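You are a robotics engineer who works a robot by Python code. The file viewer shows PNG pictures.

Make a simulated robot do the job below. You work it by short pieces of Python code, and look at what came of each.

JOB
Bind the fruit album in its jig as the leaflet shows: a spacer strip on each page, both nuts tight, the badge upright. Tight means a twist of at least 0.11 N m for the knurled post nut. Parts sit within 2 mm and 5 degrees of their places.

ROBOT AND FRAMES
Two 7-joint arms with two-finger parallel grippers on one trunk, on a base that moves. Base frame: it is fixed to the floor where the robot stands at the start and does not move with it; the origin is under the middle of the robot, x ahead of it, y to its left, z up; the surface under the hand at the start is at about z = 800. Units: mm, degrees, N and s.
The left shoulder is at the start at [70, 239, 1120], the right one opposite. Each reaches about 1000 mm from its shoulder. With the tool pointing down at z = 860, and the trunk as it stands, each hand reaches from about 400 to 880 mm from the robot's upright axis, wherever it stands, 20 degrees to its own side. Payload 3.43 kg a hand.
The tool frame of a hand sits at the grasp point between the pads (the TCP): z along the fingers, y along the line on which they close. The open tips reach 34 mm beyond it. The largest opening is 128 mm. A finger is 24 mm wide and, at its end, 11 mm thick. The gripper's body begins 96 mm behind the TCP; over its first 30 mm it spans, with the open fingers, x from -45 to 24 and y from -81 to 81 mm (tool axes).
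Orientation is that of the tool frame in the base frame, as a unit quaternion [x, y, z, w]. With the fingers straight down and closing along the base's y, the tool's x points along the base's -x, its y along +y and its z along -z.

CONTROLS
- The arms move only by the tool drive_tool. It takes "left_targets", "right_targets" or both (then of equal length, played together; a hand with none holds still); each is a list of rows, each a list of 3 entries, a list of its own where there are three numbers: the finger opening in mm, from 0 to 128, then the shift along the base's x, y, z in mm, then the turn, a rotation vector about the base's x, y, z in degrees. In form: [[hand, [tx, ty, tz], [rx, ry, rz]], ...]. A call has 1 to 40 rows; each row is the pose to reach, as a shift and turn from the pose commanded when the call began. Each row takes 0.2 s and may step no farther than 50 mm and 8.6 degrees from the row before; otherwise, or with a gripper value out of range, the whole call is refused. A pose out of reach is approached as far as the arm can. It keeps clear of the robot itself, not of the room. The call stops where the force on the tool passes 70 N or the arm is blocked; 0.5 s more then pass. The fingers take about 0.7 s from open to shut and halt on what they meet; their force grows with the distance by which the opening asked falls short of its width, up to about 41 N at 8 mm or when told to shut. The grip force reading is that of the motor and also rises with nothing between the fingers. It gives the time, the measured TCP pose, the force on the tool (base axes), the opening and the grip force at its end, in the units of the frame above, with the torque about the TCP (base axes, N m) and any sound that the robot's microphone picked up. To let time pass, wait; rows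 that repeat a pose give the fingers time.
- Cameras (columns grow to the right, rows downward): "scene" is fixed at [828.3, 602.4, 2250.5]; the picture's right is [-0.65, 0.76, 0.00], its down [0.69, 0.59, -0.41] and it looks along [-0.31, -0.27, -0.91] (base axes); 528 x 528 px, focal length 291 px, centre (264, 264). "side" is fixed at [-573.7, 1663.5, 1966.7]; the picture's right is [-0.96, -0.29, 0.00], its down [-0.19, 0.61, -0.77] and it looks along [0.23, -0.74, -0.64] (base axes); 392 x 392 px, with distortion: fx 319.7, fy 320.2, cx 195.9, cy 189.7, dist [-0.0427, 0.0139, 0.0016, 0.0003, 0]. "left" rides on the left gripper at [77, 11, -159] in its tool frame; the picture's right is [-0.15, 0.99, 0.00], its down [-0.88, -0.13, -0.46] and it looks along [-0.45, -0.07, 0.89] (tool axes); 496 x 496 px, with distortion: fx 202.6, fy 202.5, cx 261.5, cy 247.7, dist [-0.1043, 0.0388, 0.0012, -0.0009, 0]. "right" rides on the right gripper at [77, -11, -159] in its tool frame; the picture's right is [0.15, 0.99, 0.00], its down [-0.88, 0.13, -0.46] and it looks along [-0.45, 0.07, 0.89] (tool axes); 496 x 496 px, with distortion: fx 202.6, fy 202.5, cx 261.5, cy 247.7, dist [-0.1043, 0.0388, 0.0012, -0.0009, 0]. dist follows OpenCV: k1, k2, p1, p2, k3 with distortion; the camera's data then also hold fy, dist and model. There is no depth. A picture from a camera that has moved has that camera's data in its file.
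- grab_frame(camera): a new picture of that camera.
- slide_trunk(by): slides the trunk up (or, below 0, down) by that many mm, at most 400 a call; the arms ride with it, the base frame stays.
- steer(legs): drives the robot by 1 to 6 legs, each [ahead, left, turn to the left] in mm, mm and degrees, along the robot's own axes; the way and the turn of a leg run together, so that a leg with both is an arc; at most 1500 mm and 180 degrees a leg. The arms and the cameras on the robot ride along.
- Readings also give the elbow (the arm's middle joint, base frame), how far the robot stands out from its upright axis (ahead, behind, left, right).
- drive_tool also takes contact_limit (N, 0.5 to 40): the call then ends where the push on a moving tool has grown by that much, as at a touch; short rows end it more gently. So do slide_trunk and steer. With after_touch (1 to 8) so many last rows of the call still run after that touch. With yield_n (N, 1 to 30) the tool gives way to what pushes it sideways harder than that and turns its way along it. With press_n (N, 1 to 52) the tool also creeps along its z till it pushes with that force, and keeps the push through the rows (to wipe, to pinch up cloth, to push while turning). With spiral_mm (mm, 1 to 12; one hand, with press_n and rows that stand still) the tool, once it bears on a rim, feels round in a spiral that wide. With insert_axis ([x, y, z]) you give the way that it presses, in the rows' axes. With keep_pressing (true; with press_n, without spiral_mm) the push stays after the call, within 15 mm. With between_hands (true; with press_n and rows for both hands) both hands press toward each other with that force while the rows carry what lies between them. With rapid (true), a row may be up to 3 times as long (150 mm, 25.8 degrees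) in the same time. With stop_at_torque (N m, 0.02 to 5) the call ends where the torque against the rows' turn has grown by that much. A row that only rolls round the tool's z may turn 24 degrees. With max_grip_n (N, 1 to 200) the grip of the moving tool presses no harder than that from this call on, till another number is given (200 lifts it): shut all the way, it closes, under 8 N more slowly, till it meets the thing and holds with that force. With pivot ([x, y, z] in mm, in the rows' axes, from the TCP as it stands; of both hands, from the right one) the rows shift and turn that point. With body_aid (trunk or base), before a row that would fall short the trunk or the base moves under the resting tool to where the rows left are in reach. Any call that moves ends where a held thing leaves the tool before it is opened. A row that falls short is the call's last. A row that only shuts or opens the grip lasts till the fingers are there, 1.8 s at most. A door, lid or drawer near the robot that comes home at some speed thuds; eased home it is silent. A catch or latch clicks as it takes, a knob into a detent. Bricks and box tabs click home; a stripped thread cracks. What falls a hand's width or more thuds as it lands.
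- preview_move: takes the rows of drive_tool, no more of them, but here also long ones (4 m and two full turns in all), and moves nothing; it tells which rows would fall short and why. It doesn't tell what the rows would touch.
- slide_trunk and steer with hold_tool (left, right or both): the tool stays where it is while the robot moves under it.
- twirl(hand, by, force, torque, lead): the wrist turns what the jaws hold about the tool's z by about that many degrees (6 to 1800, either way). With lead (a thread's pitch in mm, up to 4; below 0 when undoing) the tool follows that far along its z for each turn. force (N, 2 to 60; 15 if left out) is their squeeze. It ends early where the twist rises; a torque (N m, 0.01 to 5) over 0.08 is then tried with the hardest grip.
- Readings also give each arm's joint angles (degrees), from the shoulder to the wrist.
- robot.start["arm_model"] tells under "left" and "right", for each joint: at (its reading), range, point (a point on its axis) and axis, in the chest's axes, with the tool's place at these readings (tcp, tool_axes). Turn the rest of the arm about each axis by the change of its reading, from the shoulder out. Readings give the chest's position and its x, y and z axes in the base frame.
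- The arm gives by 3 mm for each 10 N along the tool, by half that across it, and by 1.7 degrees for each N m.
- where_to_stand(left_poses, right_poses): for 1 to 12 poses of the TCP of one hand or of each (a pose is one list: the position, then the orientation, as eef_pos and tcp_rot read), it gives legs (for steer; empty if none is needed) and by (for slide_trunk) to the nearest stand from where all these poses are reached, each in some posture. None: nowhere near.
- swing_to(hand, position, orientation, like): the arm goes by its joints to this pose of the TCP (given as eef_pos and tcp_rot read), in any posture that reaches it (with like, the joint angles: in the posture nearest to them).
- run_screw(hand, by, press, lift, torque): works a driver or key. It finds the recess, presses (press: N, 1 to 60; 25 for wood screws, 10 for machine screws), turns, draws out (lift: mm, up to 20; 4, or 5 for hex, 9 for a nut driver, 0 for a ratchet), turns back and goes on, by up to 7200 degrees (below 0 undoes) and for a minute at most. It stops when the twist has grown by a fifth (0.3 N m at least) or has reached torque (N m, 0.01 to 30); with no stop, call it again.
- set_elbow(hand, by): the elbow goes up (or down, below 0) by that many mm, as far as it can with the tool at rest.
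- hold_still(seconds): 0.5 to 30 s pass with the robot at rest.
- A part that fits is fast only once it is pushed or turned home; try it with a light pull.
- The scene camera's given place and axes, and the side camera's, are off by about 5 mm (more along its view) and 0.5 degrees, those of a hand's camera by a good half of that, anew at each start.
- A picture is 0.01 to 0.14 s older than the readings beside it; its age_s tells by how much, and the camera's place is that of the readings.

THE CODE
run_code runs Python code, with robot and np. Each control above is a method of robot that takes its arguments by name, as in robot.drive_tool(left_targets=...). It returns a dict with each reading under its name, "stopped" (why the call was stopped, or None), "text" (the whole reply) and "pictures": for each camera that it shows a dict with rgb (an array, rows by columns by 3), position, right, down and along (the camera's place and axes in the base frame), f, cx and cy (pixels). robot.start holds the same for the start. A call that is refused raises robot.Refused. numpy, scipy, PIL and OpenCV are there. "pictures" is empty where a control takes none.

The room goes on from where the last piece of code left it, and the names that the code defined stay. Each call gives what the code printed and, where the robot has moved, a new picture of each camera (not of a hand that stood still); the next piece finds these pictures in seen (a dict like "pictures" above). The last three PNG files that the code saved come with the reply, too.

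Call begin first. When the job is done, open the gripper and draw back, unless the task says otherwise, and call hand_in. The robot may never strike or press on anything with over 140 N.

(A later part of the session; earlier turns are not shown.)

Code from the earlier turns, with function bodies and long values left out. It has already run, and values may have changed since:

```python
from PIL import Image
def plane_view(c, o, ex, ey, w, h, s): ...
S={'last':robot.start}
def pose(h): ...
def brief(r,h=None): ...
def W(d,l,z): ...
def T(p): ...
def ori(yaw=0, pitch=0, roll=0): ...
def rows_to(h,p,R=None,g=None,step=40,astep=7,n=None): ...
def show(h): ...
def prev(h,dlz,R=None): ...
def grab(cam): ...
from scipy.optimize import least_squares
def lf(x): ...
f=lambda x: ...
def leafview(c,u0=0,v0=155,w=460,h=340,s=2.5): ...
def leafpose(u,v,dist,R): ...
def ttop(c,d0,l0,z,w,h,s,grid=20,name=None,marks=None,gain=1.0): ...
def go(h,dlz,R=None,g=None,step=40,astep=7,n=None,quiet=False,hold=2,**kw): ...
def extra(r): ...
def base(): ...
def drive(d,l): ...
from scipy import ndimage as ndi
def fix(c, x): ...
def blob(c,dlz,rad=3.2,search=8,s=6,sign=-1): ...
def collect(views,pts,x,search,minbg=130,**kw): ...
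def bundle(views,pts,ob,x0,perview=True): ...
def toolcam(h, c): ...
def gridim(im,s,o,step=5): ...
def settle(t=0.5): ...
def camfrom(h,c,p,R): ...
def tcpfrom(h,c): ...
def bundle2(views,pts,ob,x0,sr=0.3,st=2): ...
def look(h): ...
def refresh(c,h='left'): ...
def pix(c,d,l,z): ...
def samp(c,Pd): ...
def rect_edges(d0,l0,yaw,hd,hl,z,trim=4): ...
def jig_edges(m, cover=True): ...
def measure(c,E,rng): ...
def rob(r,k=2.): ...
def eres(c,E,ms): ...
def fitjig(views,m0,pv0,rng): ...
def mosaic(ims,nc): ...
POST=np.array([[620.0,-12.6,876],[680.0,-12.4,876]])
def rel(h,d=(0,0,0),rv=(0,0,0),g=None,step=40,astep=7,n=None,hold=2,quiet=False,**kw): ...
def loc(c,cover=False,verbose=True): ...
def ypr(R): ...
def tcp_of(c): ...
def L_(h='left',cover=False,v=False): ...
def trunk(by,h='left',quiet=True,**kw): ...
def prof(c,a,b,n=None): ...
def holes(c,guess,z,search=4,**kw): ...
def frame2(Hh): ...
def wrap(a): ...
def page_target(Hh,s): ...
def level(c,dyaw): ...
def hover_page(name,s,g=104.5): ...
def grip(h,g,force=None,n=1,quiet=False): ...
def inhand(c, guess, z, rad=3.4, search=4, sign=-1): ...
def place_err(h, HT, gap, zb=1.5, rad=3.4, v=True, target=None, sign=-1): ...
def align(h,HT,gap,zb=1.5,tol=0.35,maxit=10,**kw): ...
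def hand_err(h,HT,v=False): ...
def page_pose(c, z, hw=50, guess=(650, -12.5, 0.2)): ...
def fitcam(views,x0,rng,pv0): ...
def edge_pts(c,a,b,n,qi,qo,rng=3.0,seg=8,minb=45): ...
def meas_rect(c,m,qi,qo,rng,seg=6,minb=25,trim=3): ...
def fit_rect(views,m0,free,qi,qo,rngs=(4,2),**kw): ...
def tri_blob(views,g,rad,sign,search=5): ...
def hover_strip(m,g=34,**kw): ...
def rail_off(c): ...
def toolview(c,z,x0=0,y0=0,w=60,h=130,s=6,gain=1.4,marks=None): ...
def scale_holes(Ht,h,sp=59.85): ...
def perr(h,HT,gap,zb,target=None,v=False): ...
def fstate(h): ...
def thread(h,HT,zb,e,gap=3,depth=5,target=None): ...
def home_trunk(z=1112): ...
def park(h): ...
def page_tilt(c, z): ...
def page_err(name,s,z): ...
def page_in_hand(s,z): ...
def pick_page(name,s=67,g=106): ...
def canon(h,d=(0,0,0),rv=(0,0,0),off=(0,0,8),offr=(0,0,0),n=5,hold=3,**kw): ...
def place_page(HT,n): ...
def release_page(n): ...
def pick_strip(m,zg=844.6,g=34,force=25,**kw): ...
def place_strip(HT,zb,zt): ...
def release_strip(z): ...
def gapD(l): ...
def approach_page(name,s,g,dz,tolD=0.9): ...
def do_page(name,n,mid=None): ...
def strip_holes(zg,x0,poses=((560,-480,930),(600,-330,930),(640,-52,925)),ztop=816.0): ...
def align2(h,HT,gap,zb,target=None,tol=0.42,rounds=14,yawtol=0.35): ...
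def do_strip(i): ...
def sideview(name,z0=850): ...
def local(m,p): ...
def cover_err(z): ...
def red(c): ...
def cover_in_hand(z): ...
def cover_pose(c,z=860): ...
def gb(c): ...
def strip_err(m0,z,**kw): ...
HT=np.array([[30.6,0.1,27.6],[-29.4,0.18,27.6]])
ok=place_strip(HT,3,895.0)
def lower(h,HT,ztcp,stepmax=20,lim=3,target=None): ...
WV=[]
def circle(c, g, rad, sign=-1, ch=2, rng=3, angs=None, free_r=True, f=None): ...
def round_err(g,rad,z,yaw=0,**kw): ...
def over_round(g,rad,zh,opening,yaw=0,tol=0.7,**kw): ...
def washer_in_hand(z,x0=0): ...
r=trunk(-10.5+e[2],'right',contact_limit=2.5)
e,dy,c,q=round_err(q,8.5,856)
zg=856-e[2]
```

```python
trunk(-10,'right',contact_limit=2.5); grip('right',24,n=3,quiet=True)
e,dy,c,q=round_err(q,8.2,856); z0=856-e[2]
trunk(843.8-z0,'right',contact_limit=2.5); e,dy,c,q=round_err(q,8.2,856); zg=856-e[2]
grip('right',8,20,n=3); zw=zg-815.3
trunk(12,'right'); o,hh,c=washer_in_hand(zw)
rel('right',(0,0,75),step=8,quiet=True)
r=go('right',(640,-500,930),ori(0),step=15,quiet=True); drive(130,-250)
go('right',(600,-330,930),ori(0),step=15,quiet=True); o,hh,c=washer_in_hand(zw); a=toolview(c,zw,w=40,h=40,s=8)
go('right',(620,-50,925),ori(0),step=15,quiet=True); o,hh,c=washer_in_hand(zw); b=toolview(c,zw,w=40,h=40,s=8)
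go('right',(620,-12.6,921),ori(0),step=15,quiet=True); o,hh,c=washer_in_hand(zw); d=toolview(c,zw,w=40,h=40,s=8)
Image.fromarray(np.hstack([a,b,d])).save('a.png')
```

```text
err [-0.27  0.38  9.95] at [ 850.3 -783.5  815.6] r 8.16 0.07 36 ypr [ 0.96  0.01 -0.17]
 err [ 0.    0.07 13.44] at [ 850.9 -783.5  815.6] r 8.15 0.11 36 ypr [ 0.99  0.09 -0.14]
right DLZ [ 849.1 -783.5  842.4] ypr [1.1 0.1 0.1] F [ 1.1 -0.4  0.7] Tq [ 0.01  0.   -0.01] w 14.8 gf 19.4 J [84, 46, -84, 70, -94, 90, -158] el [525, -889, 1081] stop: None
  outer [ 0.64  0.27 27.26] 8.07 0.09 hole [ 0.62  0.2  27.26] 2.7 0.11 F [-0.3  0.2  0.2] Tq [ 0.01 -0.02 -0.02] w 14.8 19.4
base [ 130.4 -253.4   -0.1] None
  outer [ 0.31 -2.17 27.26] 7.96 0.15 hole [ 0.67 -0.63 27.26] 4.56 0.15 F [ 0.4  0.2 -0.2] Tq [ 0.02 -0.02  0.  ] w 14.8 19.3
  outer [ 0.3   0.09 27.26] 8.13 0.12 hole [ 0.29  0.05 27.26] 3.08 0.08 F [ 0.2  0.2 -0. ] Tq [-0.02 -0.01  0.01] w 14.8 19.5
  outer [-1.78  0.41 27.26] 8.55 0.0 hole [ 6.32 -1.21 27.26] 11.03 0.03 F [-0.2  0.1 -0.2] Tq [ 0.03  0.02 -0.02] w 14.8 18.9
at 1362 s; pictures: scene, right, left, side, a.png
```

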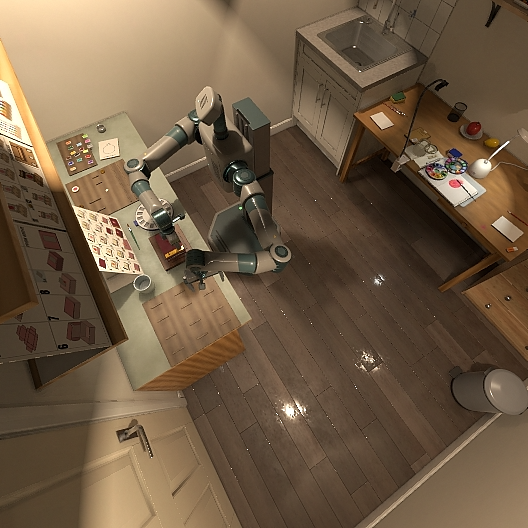

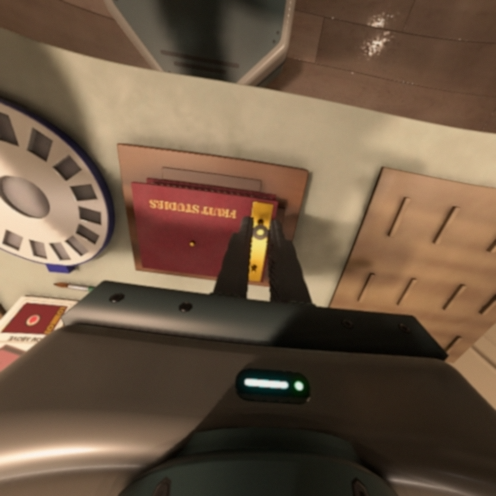

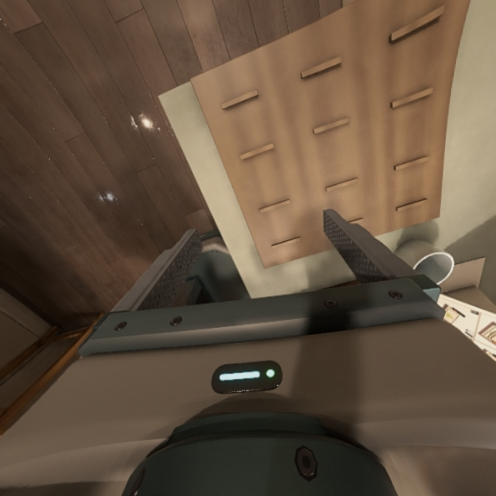

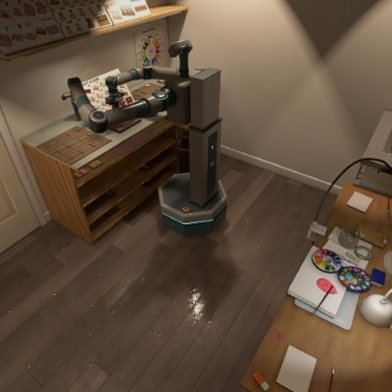

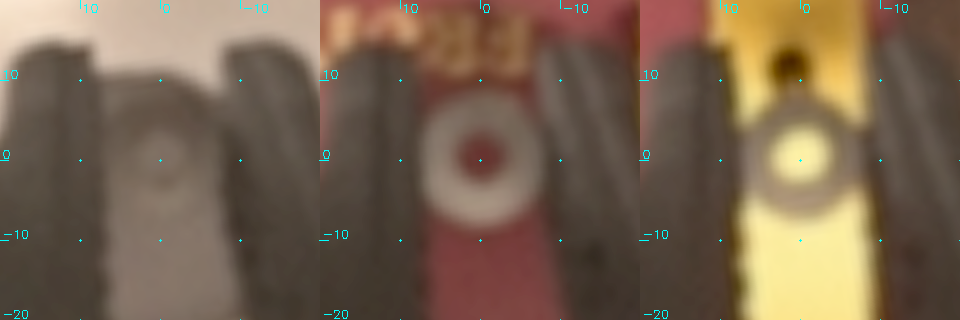

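```python
HT=np.array([[0.35,0.05,27.5]]); tg=(POST[0],0)
e,dy,c,ok=align2('right',HT,3,1.0,target=tg,yawtol=1)
a=toolview(c,27.5,w=40,h=40,s=8)
if ok:
    r=trunk(e[2]-3-3,'right',contact_limit=2); e,dy,c,mid=perr('right',HT,0,1.0,tg); print(e.round(2),T(c['tcp']).round(2),fstate('right'))
b=toolview(c,27.5,w=40,h=40,s=8)
Image.fromarray(np.hstack([a,b])).save('a.png')
```

```text
loc [ 0.   -0.03  0.01 -0.65 -0.49  0.19] 0:-0.00(20) 2:0.19(12) 3:0.02(21) tcp [619.88 -13.05 921.91] [-0.18  0.23  0.13]
  arm [-1.23 -0.24 -1.75] 0.2
  tries [[-0.13, -0.45], [0.21, -0.83], [0.07, 0.34]] dyaw 0.16 ypr [-0.13 -0.   -0.01]
right DLZ [619.9 -11.6 902.1] ypr [-0.1 -0.   0. ] F [-0.2 -0.3 -0.8] Tq [ 0.02  0.01 -0.03] w 14.8 gf 19.7 J [90, -15, -86, 79, -91, 94, -86] el [605, -351, 1121] stop: the force on the tool changed by as much as was asked; the commanded pose is now the measured one
[0.88 0.13 1.23] [619.41 -12.77 903.27] F [ 0.4 -0.   0.4] Tq [ 0.03 -0.02  0.01] w 14.8
at 1378 s; pictures: scene, right, left, side, a.png
```

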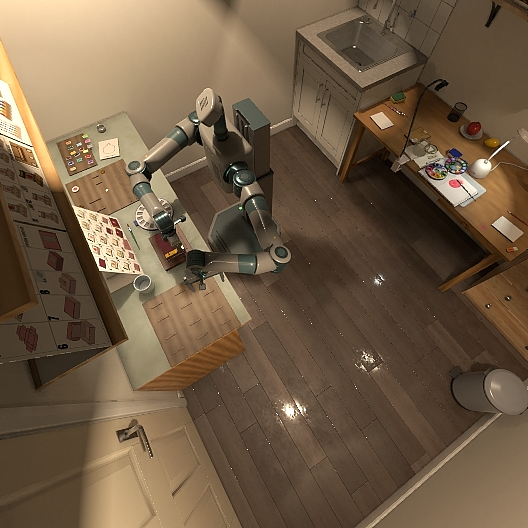

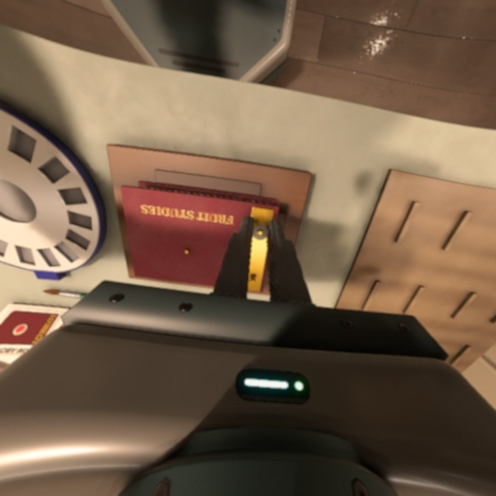

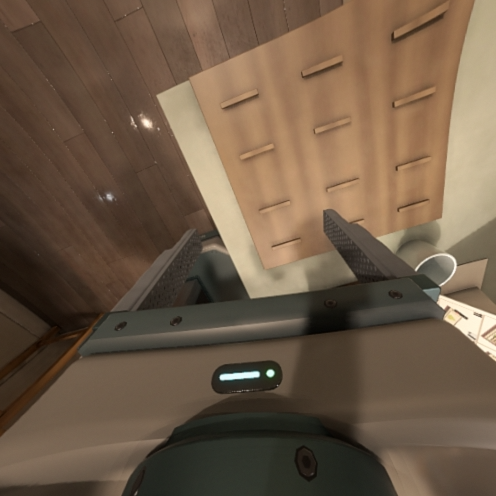

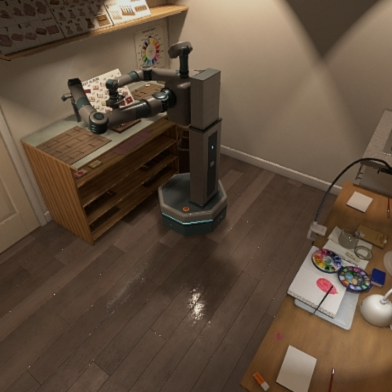

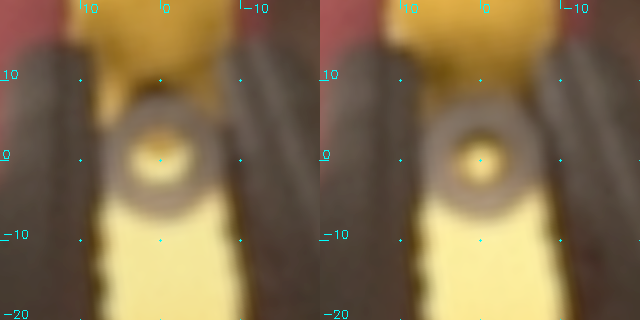

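```python
r=trunk(-3.0,'right',contact_limit=4); e,dy,c,mid=perr('right',HT,0,1.0,tg); print(e.round(2),T(c['tcp']).round(2),fstate('right'))
a=toolview(c,27.5,w=40,h=40,s=8)
if e[2]>3:
    grip('right',22,n=3,quiet=True); trunk(30,'right'); go('right',(650,-12.5,925),ori(0),g=60,quiet=True); settle(); c=loc(look('right'))
    b=ttop(c,620,-12.6,866.5,40,40,8,grid=10,marks=[(620,-12.6,8)])
    Image.fromarray(np.hstack([a,b])).save('a.png')
```

```text
[ 0.23 -0.08  4.41] [620.1  -12.57 900.09] F [ 0.1 -0.  -0.3] Tq [-0.02  0.    0.03] w 14.8
 loc [-0.01 -0.01 -0.04 -0.35 -0.29 -0.45] 0:-0.07(20) 1:-0.12(27) 2:0.19(15) 3:0.08(20) tcp [649.33 -14.53 928.55] [-0.15  0.17  0.29]
at 1383 s; pictures: scene, right, left, side, a.png
```

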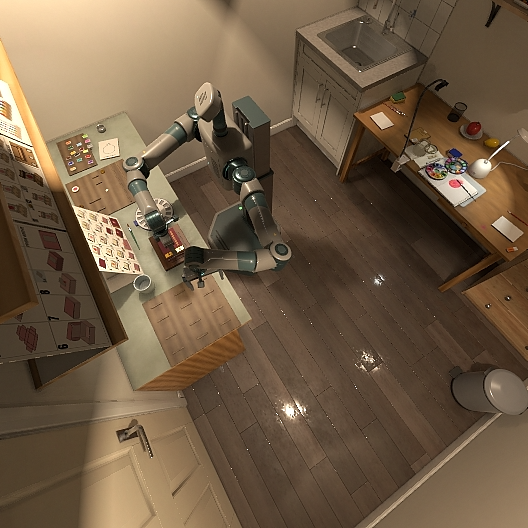

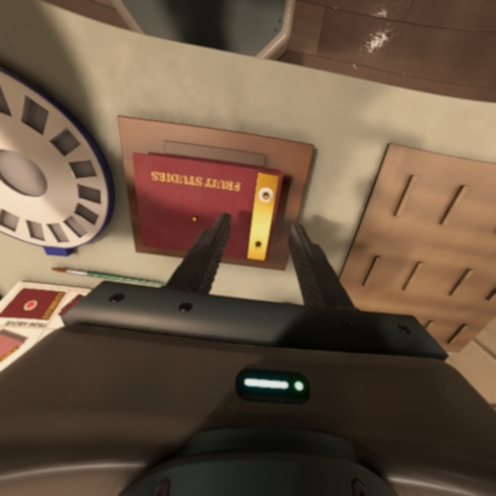

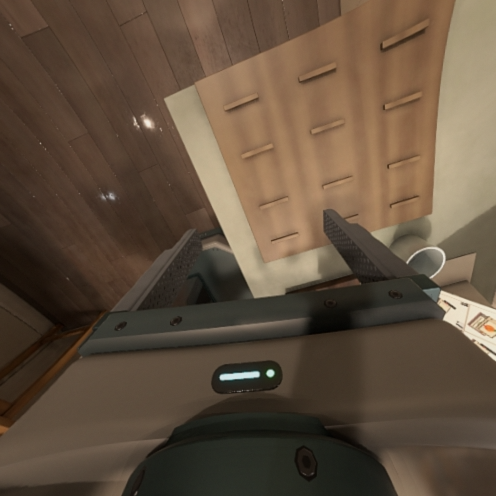

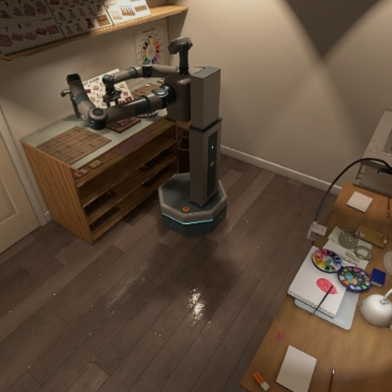

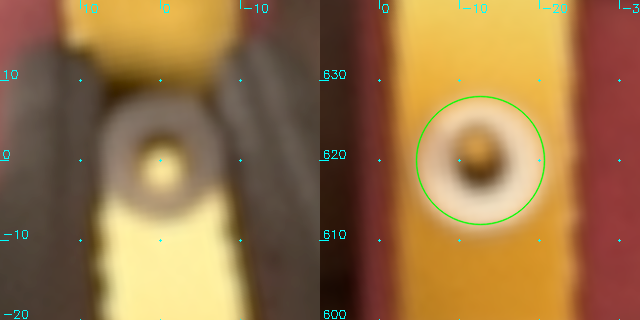

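```python
go('right',(660,-60,985),ori(0),quiet=True); park('right'); home_trunk()
drive(135,-360)
e,c,q=over_round((824,-646.4,809.5),8.2,850,24,yaw=1)
r=trunk(-10+e[2],'right',contact_limit=2.5); e,dy,c,q=round_err(q,8.2,850); print(fstate('right'))
for k in range(3):
    if S['last']['right_mean force'][2]>2: break
    trunk(-0.6,'right'); settle(); print(fstate('right'))
grip('right',8,15,n=4); o,hh,c=washer_in_hand(33); a=toolview(c,33,w=40,h=40,s=8,gain=1.8)
trunk(4,'right'); o,hh,c=washer_in_hand(33); b=toolview(c,33,w=40,h=40,s=8,gain=1.8)
trunk(7,'right'); o,hh,c=washer_in_hand(33); d=toolview(c,33,w=40,h=40,s=8,gain=1.8)
Image.fromarray(np.hstack([a,b,d])).save('a.png')
```

```text
base [ 132.2 -360.7   -0.1] None
 err [ 2.6  -1.8  -5.55] at [ 823.9 -646.4  809.5] r 8.08 0.13 36 ypr [1.12 0.19 0.37]
 err [1.68 0.44 0.12] at [ 823.7 -646.8  809.5] r 8.23 0.16 36 ypr [ 1.04 -0.19 -0.12]
 err [-0.19  0.01 -0.35] at [ 823.5 -646.2  809.5] r 8.24 0.12 36 ypr [ 1.11 -0.14 -0.13]
right DLZ [ 824.5 -646.6  842.9] ypr [ 1.1 -0.2 -0.1] F [ 1.2 -0.1 -0.1] Tq [-0.   -0.02 -0.01] w 24.1 gf 0.0 J [84, 40, -83, 83, -95, 92, -139] el [551, -848, 1072] stop: the force on the tool changed by as much as was asked; the commanded pose is now the measured one
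 err [-0.08  0.54  6.97] at [ 824.5 -647.7  809.5] r 8.21 0.11 36 ypr [ 0.99 -0.14 -0.11]
F [ 0.   0.1 -0. ] Tq [0.   0.02 0.  ] w 24.1
F [ 1.  -0.5  1.3] Tq [-0.   -0.02 -0.03] w 23.5
F [ 1.6 -0.9  1.6] Tq [-0.   -0.02 -0.03] w 23.5
F [ 1.3 -1.4  4.4] Tq [ 0.02 -0.04  0.01] w 23.4
right DLZ [ 822.1 -645.1  842.3] ypr [ 0.9 -0.1 -0.2] F [-0.6 -0.9  4.4] Tq [0.   0.   0.01] w 7.1 gf 0.1 J [84, 40, -83, 83, -95, 92, -139] el [549, -851, 1072] stop: None
  outer [-0.67 -0.44 33.  ] 8.55 0.13 hole [-0.66  0.14 33.  ] 3.76 0.07 F [-0.6 -0.6  4.8] Tq [ 0.05 -0.04 -0.01] w 7.1 0.0
  outer [-2.35  1.55 33.  ] 9.84 0.15 hole [-3.23  1.44 33.  ] 2.97 0.15 F [-0.3  0.1 -0.2] Tq [-0.    0.01 -0.01] w 7.2 0.1
  outer [ 0.13 -0.31 33.  ] 8.63 0.16 hole [-0.53  1.01 33.  ] 2.79 0.12 F [-0.  -0.3  0.2] Tq [-0.01  0.02  0.01] w 7.2 0.0
at 1411 s; pictures: scene, right, left, side, a.png
```

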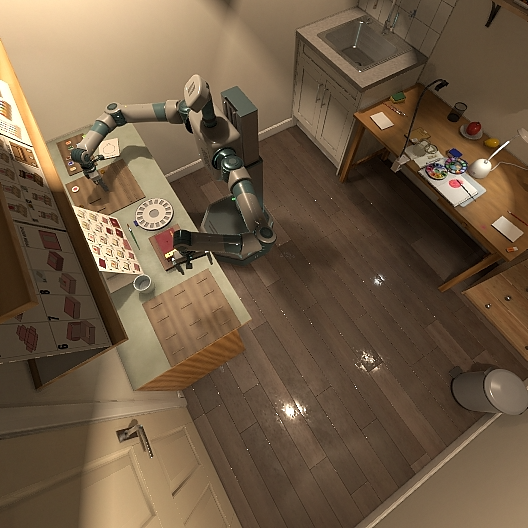

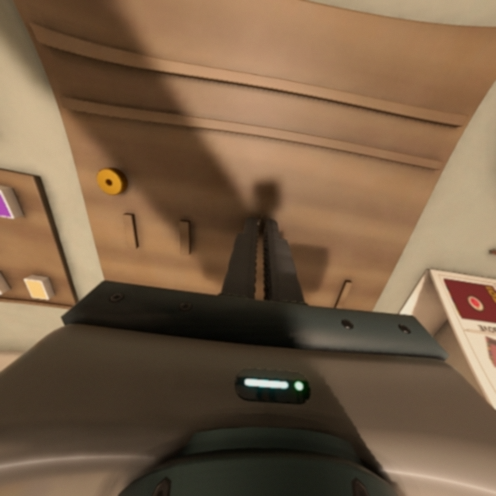

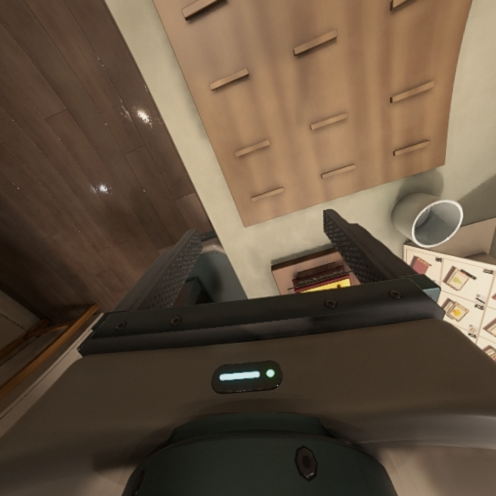

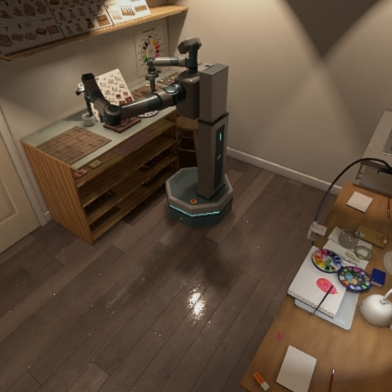

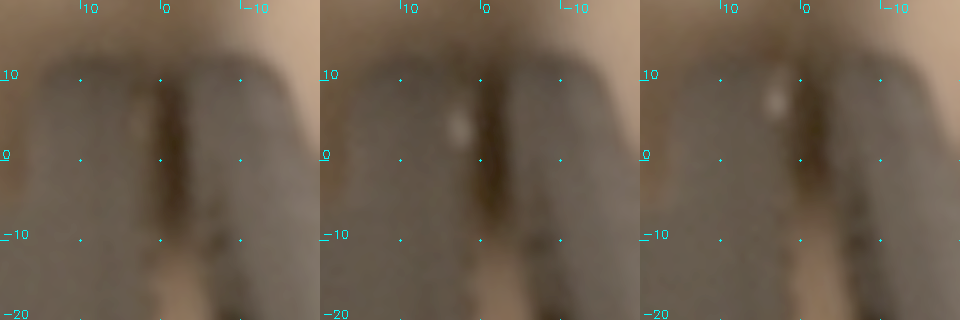

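```python
grip('right',50,n=3,quiet=True); settle(); c=look('right'); print(T(c['tcp']),ypr(c['R']))
ttop(c,824,-646,809.5,80,60,8,grid=5,name='a.png',gain=1.5)
```

```text
[ 823.79640666 -646.38664437  852.61971513] [ 1.03430161 -0.18483376 -0.15922044]
at 1413 s; pictures: scene, right, side, a.png
```

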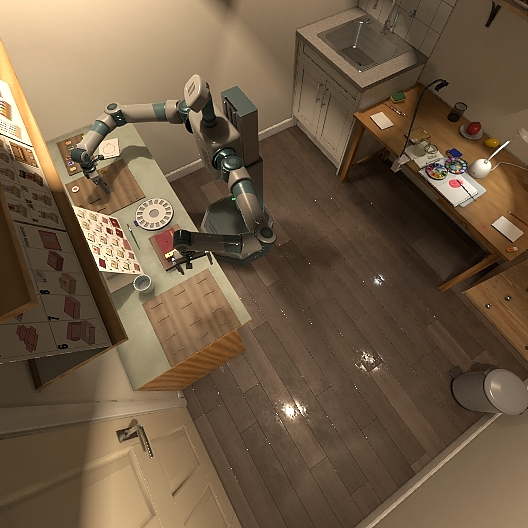

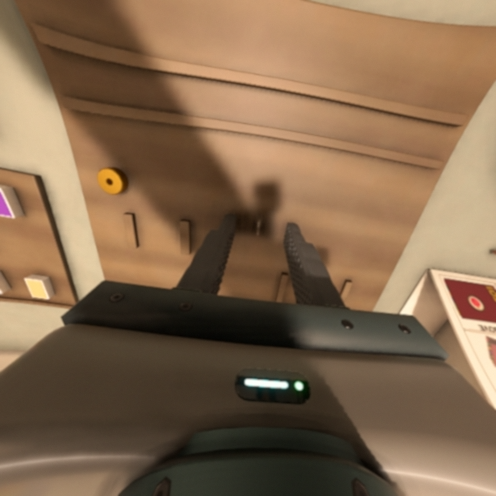

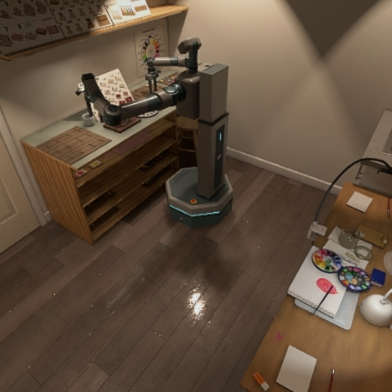

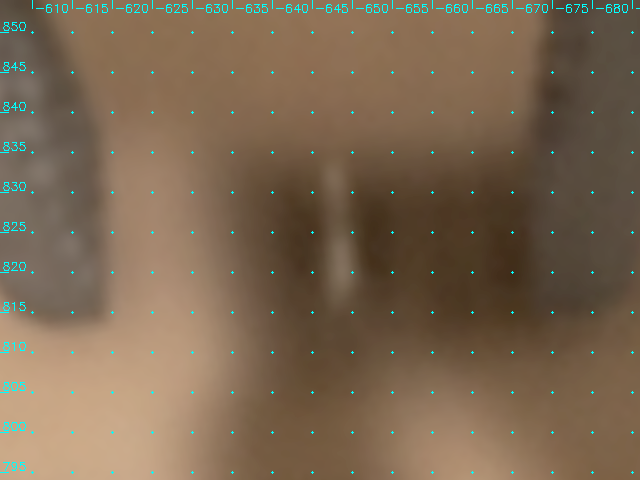

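```python
SW=[c]
trunk(25,'right'); settle(); SW.append(look('right'))
go('right',(822,-648,885),ori(-45),quiet=True); settle(); SW.append(look('right'))
go('right',(822,-648,875),ori(-89),quiet=True); settle(); SW.append(look('right'))
show('right')
a=ttop(SW[1],822,-648,816,40,40,10,grid=5,gain=1.5)
b=gridim(plane_view(SW[2],W(822,-648,816),W(-1,0,0),W(0,0,-1),40,40,10),10,(0,0),5)
d=gridim(plane_view(SW[3],W(822,-648,816),W(-1,0,0),W(0,0,-1),40,40,10),10,(0,0),5)
Image.fromarray(np.hstack([a,b,d])).save('a.png')
```

```text
right DLZ [ 821.3 -645.9  875.4] ypr [-88.9   0.2   0. ] F [-0.3  0.2  0.8] Tq [ 0.02  0.02 -0.01] w 49.7 gf 0.0 J [82, 40, -80, 83, -97, 94, -49] el [547, -850, 1096] stop: None
at 1419 s; pictures: scene, right, left, side, a.png
```

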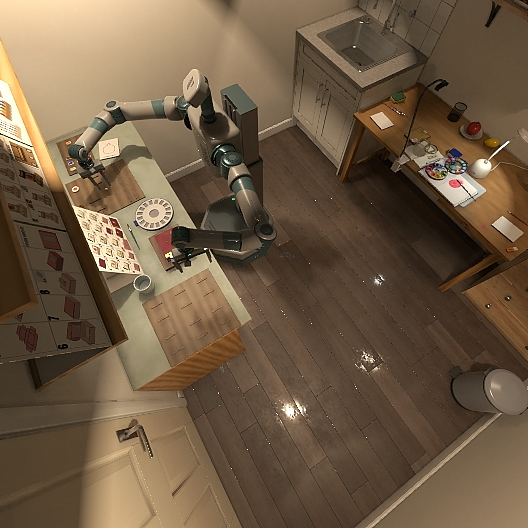

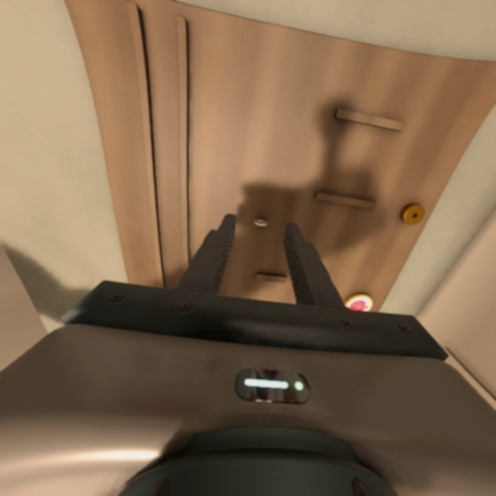

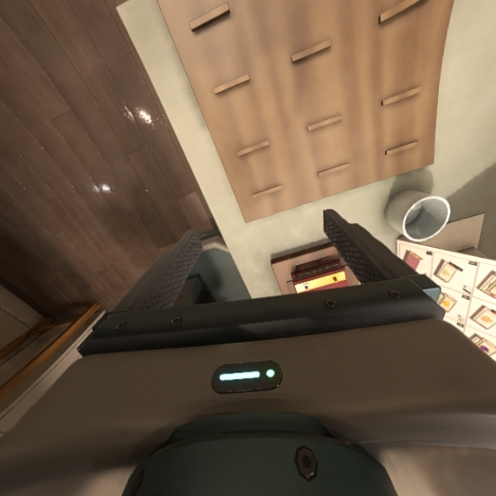

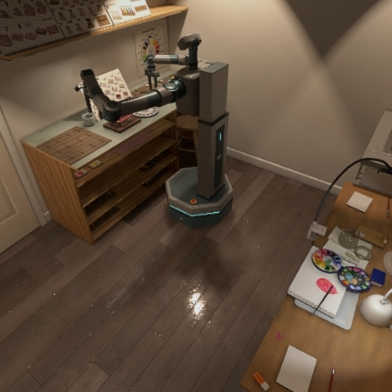

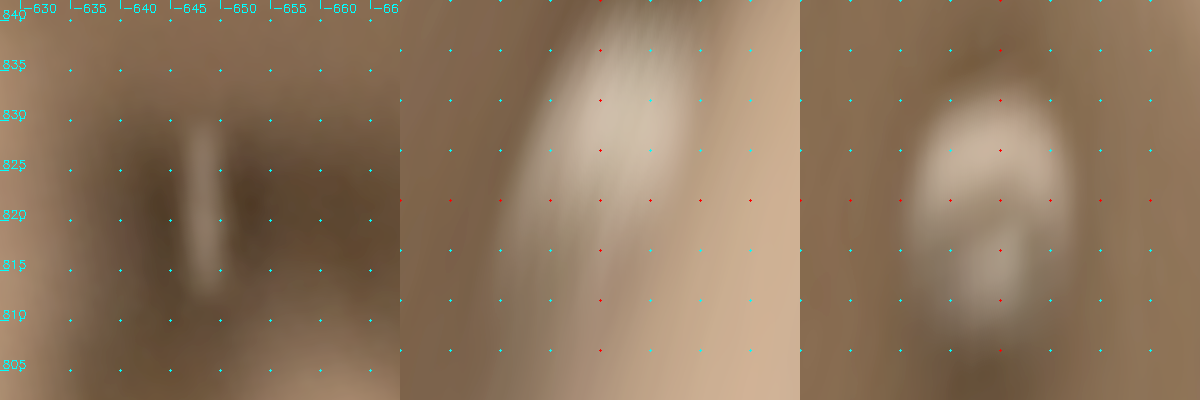

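```python
def stand_err(z):
    settle(); c=look('right'); p=T(c['tcp'])
    im=ttop(c,822,-648.4,816.3,30,30,8,grid=0).astype(float)[...,2]; n=im.shape[0]; yy,xx=np.mgrid[:n,:n]
    m=(abs(xx-n/2)<8*8)&(abs(yy-n/2)<12*8); bg=np.median(im[~m]); w=np.clip(im-bg-0.35*(im[m].max()-bg),0,None)*m; w=(w>0)*1.0
    ys,xs=np.nonzero(w); d=822-((ys.min()+ys.max())/2-n/2)/8; l=-648.4-((xs.min()+xs.max())/2-n/2)/8
    e=np.array([d-p[0],l-p[1],z-p[2]]); print(' at',round(d,1),round(l,1),'size',(np.ptp(ys)/8,np.ptp(xs)/8),'err',e.round(2),ypr(c['R']).round(2)); return e,c
grip('right',30,quiet=True)
e,c=stand_err(864); rel('right',e,level(c,0),n=5,quiet=True)
for i in range(4):
    trunk(1.5,'right'); trunk(-1.5,'right'); e,c=stand_err(864)
    if abs(e[0])<0.6 and abs(e[1])<1.5: break
    rel('right',e*0.55,n=4,quiet=True)
r=trunk(845.3-864+e[2],'right',contact_limit=2.5); e,c=stand_err(845.3); zg=845.3-e[2]
a=toolview(c,zg-816.3,w=40,h=40,s=8,gain=1.8)
grip('right',19,7,n=2); grip('right',8,7,n=4); settle(); c=look('right'); b=toolview(c,zg-816.3,w=40,h=40,s=8,gain=1.8)
Image.fromarray(np.hstack([a,b])).save('a.png')
```

```text
at 823.2 -648.6 size (np.float64(15.0), np.float64(7.5)) err [  1.09  -1.74 -11.48] [-88.89   0.06  -0.04]
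 at 823.1 -647.2 size (np.float64(14.25), np.float64(7.375)) err [-1.07  0.16 -0.06] [-88.89   0.1   -0.12]
 at 822.8 -647.9 size (np.float64(15.25), np.float64(7.5)) err [-0.17 -0.35 -0.71] [-88.89   0.1   -0.12]
 at 823.9 -648.2 size (np.float64(15.625), np.float64(7.625)) err [-0.66 -0.22  0.26] [-88.89   0.11  -0.14]
right DLZ [ 824.2 -646.8  845. ] ypr [-88.9   0.1  -0.4] F [ 0.3 -0.  -0.3] Tq [0.   0.   0.01] w 20.9 gf 0.1 J [81, 40, -81, 82, -97, 92, -49] el [548, -846, 1073] stop: None
right DLZ [ 824.2 -647.   844.9] ypr [-89.    0.3  -0.1] F [-1.6  0.1  0.7] Tq [0.02 0.02 0.03] w 15.1 gf 8.9 J [81, 40, -81, 83, -98, 92, -49] el [548, -846, 1073] stop: None
at 1434 s; pictures: scene, right, left, side, a.png
```

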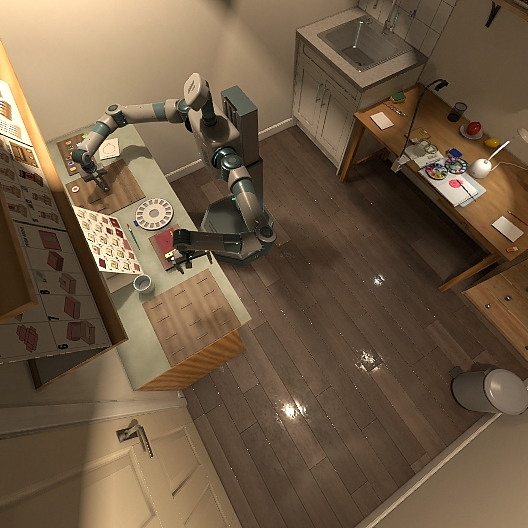

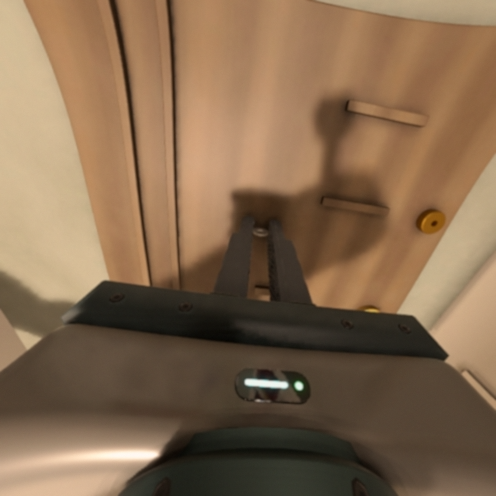

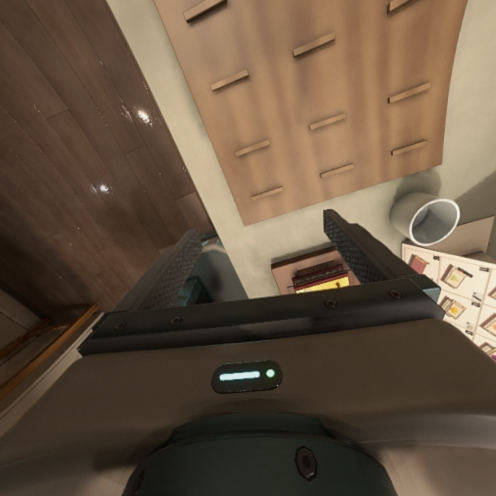

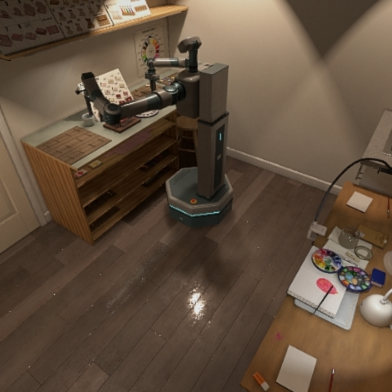

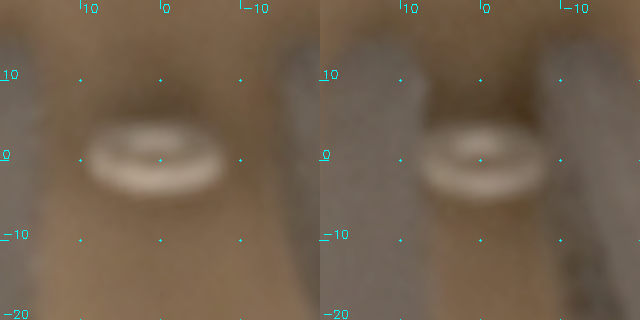

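```python
zw=zg-816.3
trunk(16,'right'); settle()
go('right',(815,-690,864),ori(-45),step=10,quiet=True)
go('right',(818,-724,862),ori(1.75),step=10,quiet=True); rel('right',(0,0,-2),n=4,quiet=True); settle(); c=look('right'); print(T(c['tcp']).round(1),fstate('right'))
a=ttop(c,835,-724,814.3,60,80,7,grid=5,gain=1.7); b=toolview(c,zw,w=60,h=80,s=7,gain=1.7)
Image.fromarray(np.hstack([a,b])).save('a.png')
```

```text
[ 816.5 -724.6  860.5] F [0.1 0.1 0.1] Tq [-0.03  0.02  0.01] w 15.1
at 1441 s; pictures: scene, right, left, side, a.png
```

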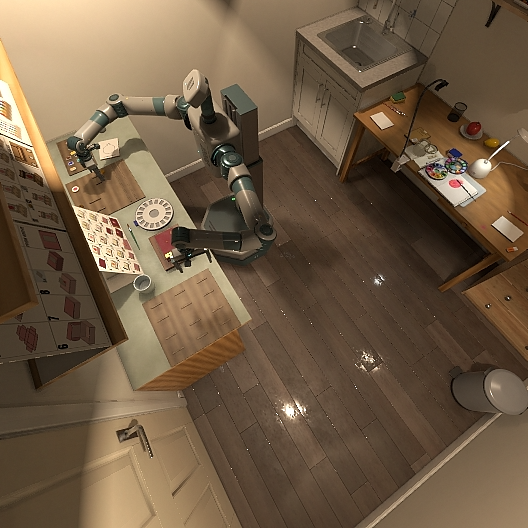

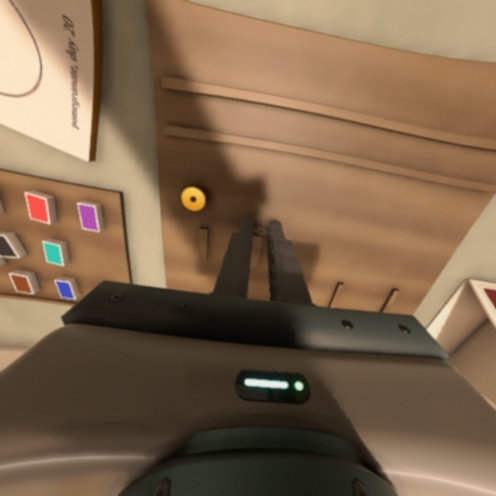

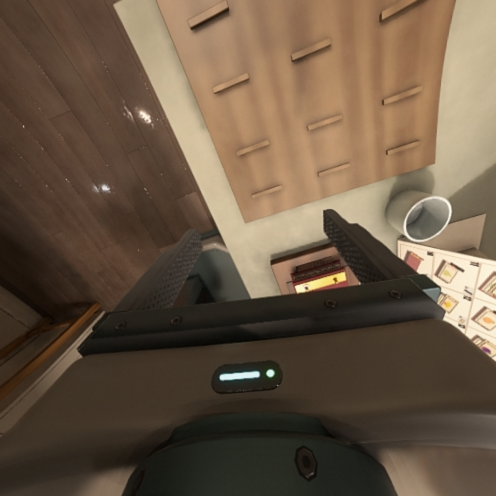

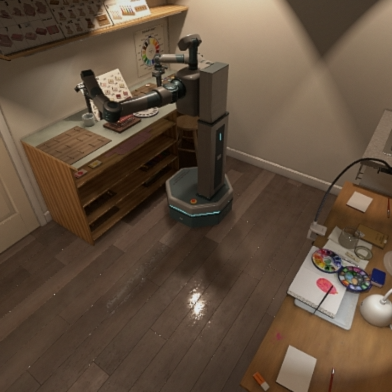

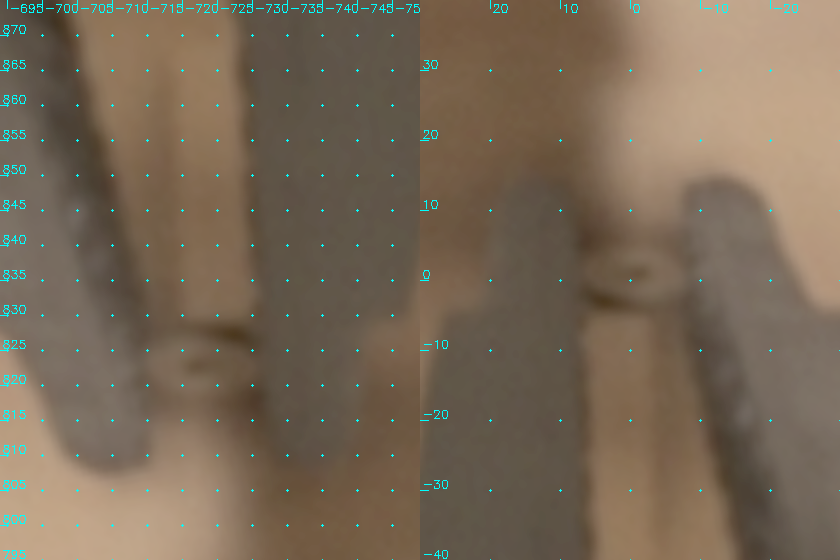

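```python
rel('right',(6,0.2,0),n=6,quiet=True)
r=trunk(-13.0,'right',contact_limit=2.5); settle(); c=look('right'); print(T(c['tcp']).round(1),fstate('right')); ims=[toolview(c,zw,w=40,h=40,s=7,gain=1.8)]
if not r['stopped']:
    for d in (8,6,8):
        r=rel('right',(d,-0.03*d,0),n=8,contact_limit=9,quiet=True); settle(); c=look('right'); print(T(c['tcp']).round(1),fstate('right')); ims.append(toolview(c,zw,w=40,h=40,s=7,gain=1.8))
        if r['stopped']: break
Image.fromarray(np.hstack(ims)).save('a.png')
```

```text
[ 823.4 -724.9  848.3] F [0.4 0.2 0.1] Tq [-0.03 -0.01  0.05] w 15.1
[ 831.2 -724.3  849.3] F [ 0.  -0.2 -0.4] Tq [ 0.    0.05 -0.05] w 15.3
[ 836.8 -726.7  847.9] F [0.2 0.4 0.3] Tq [-0.02  0.05  0.02] w 15.2
[ 844.2 -726.3  848.3] F [ 0.2 -0.4 -0.1] Tq [ 0.03 -0.02 -0.03] w 15.2
at 1453 s; pictures: scene, right, left, side, a.png
```

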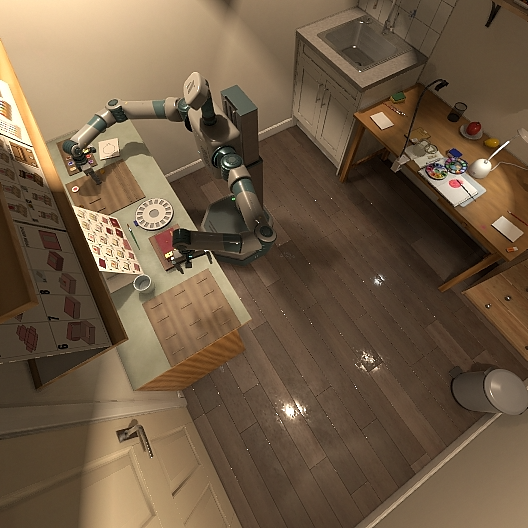

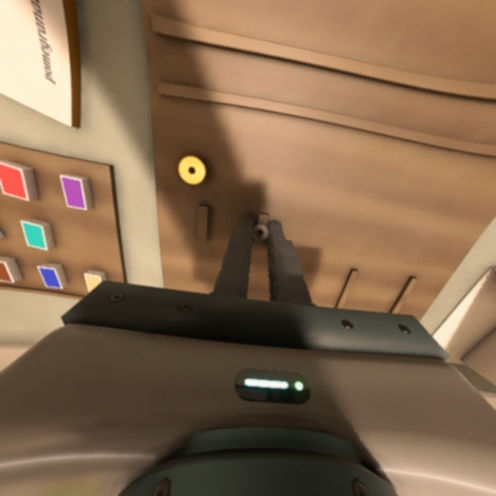

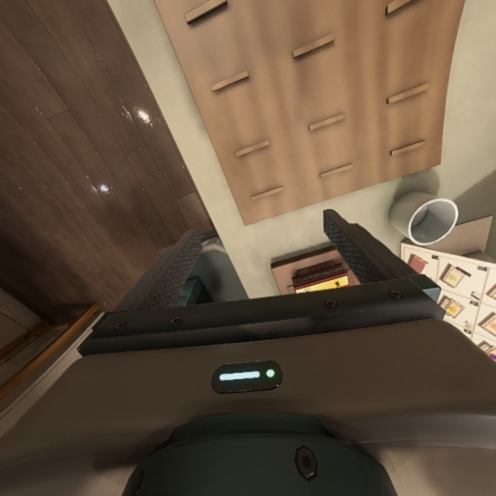

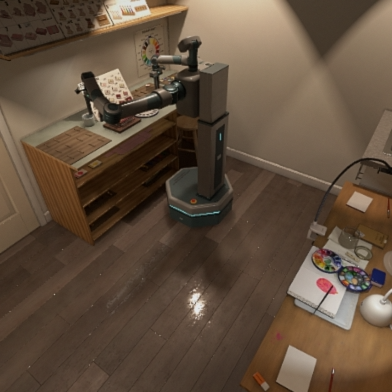

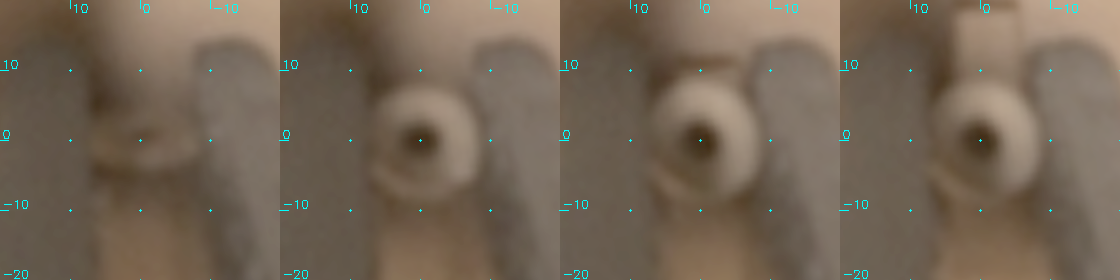

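```python
rel('right',(3,1.0,0),n=4,quiet=True,contact_limit=5)
r=trunk(-5,'right',contact_limit=2.5); settle(); c=look('right'); print(T(c['tcp']).round(1),fstate('right')); ims=[toolview(c,zw,w=40,h=40,s=7,gain=1.8)]
grip('right',25,n=3,quiet=True); t=T(c['tcp'])
e,dy,c,q=round_err((t[0],t[1],815.6),8.2,843.8); ims.append(toolview(c,zw,w=40,h=40,s=7,gain=1.8))
Image.fromarray(np.hstack(ims)).save('a.png')
```

```text
right DLZ [ 848.9 -723.2  843.6] ypr [ 1.5 -0.   0. ] F [ 0.1  0.3 -0.2] Tq [-0.04 -0.01 -0.01] w 14.7 gf 7.6 J [83, 43, -83, 74, -96, 90, -151] el [535, -864, 1084] stop: the force on the tool changed by as much as was asked; the commanded pose is now the measured one
[ 848.9 -724.2  844.2] F [-0.1  0.   0. ] Tq [-0.01 -0.01  0.  ] w 14.7
 err [ 1.44 -0.49 -0.64] at [ 850.1 -724.4  815.6] r 8.12 0.1 36 ypr [ 1.6   0.06 -0.03]
at 1457 s; pictures: scene, right, left, side, a.png
```

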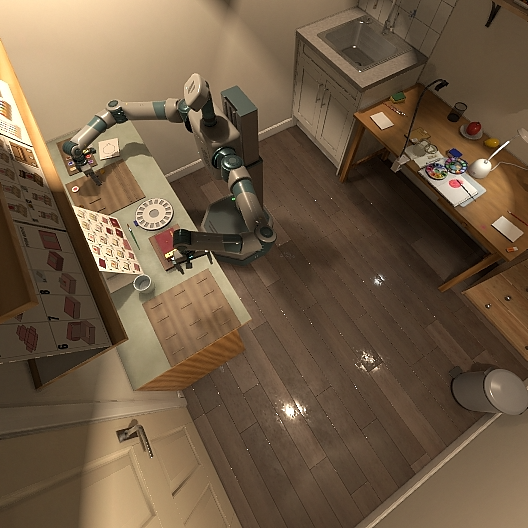

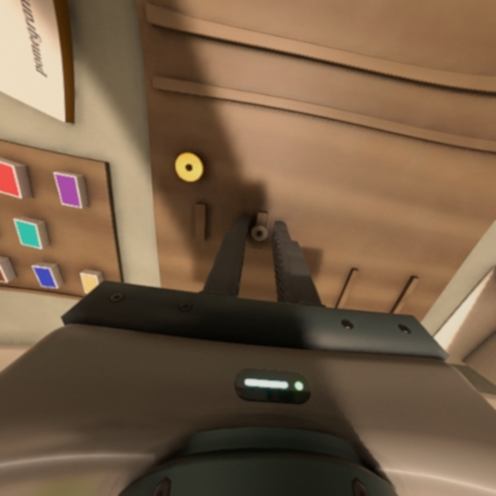

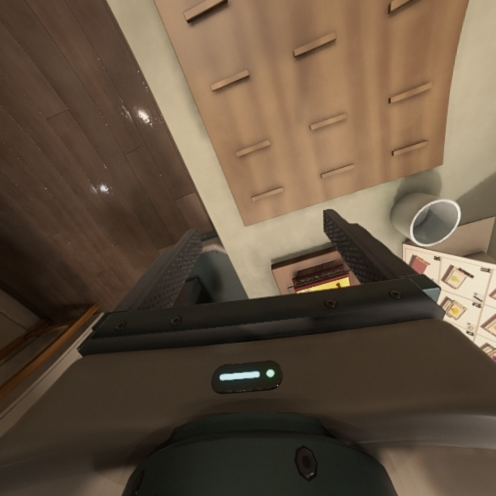

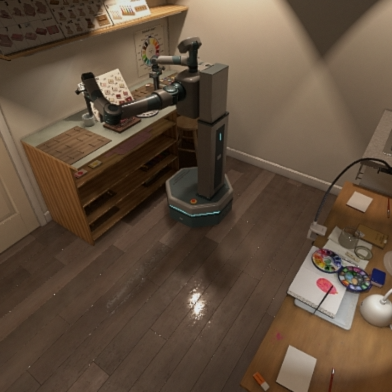

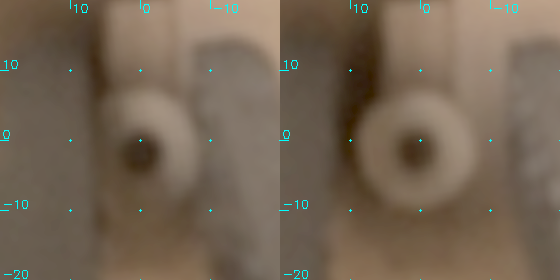

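```python
e,dy,c,q=round_err(q,8.2,843.8); zg=843.8-e[2]; zw=zg-815.3
grip('right',8,20,n=3)
trunk(12,'right'); o,hh,c=washer_in_hand(zw,-1.3)
rel('right',(0,0,75),step=8,quiet=True)
r=go('right',(640,-500,930),ori(0),step=15,quiet=True); drive(130,-250)
go('right',(660,-50,925),ori(0),step=15,quiet=True); o,hh,c=washer_in_hand(zw,-1.3); a=toolview(c,zw,w=40,h=40,s=8)
HT=np.array([(o+hh)/2]); print(HT); tg=(POST[1],0)
go('right',(679,-12.6,921),ori(0),step=15,quiet=True)
e,dy,c,ok=align2('right',HT,3,1.0,target=tg,yawtol=1)
b=toolview(c,zw,w=40,h=40,s=8)
if ok:
    r=trunk(e[2]-3-3,'right',contact_limit=2.5); e,dy,c,mid=perr('right',HT,0,1.0,tg); print(e.round(2),T(c['tcp']).round(2),fstate('right'))
Image.fromarray(np.hstack([a,b,toolview(c,zw,w=40,h=40,s=8)])).save('a.png')
```

```text
err [ 1.47 -0.49 -0.59] at [ 850.1 -724.4  815.6] r 8.12 0.14 36 ypr [ 1.6   0.05 -0.03]
right DLZ [ 849.  -723.4  844.1] ypr [1.5 0.1 0.1] F [-0.5  0.7  0.2] Tq [ 0.01  0.03 -0.02] w 14.9 gf 18.5 J [83, 43, -83, 73, -96, 90, -151] el [538, -870, 1084] stop: None
  outer [-1.04  0.14 29.09] 8.18 0.1 hole [-0.84  0.26 29.09] 2.6 0.1 F [-0.  -0.4  0. ] Tq [-0.03 -0.01 -0.01] w 14.9 17.8
base [ 129.9 -246.3   -0.3] None
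  outer [-1.49  0.08 29.09] 7.93 0.06 hole [-1.23  0.08 29.09] 3.13 0.06 F [0.1 0.  0.2] Tq [-0.01 -0.    0.02] w 14.9 18.4
[[-1.3610147   0.08210738 29.08989123]]
 loc [-0.01  0.01 -0.01  0.5  -0.08 -0.45] 0:0.01(20) 1:-0.06(27) 2:-0.03(19) 3:0.02(21) tcp [678.32 -12.59 921.43] [-0.05  0.25 -0.01]
  arm [ 0.86  0.48 -2.74] 0.04
  tries [[0.08, 0.24]] dyaw -0.25 ypr [ 0.26 -0.09 -0.1 ]
[0.24 0.51 2.68] [678.43 -12.95 903.41] F [ 0.3 -0.1  0. ] Tq [ 0.02 -0.02 -0.01] w 14.9
at 1484 s; pictures: scene, right, left, side, a.png
```

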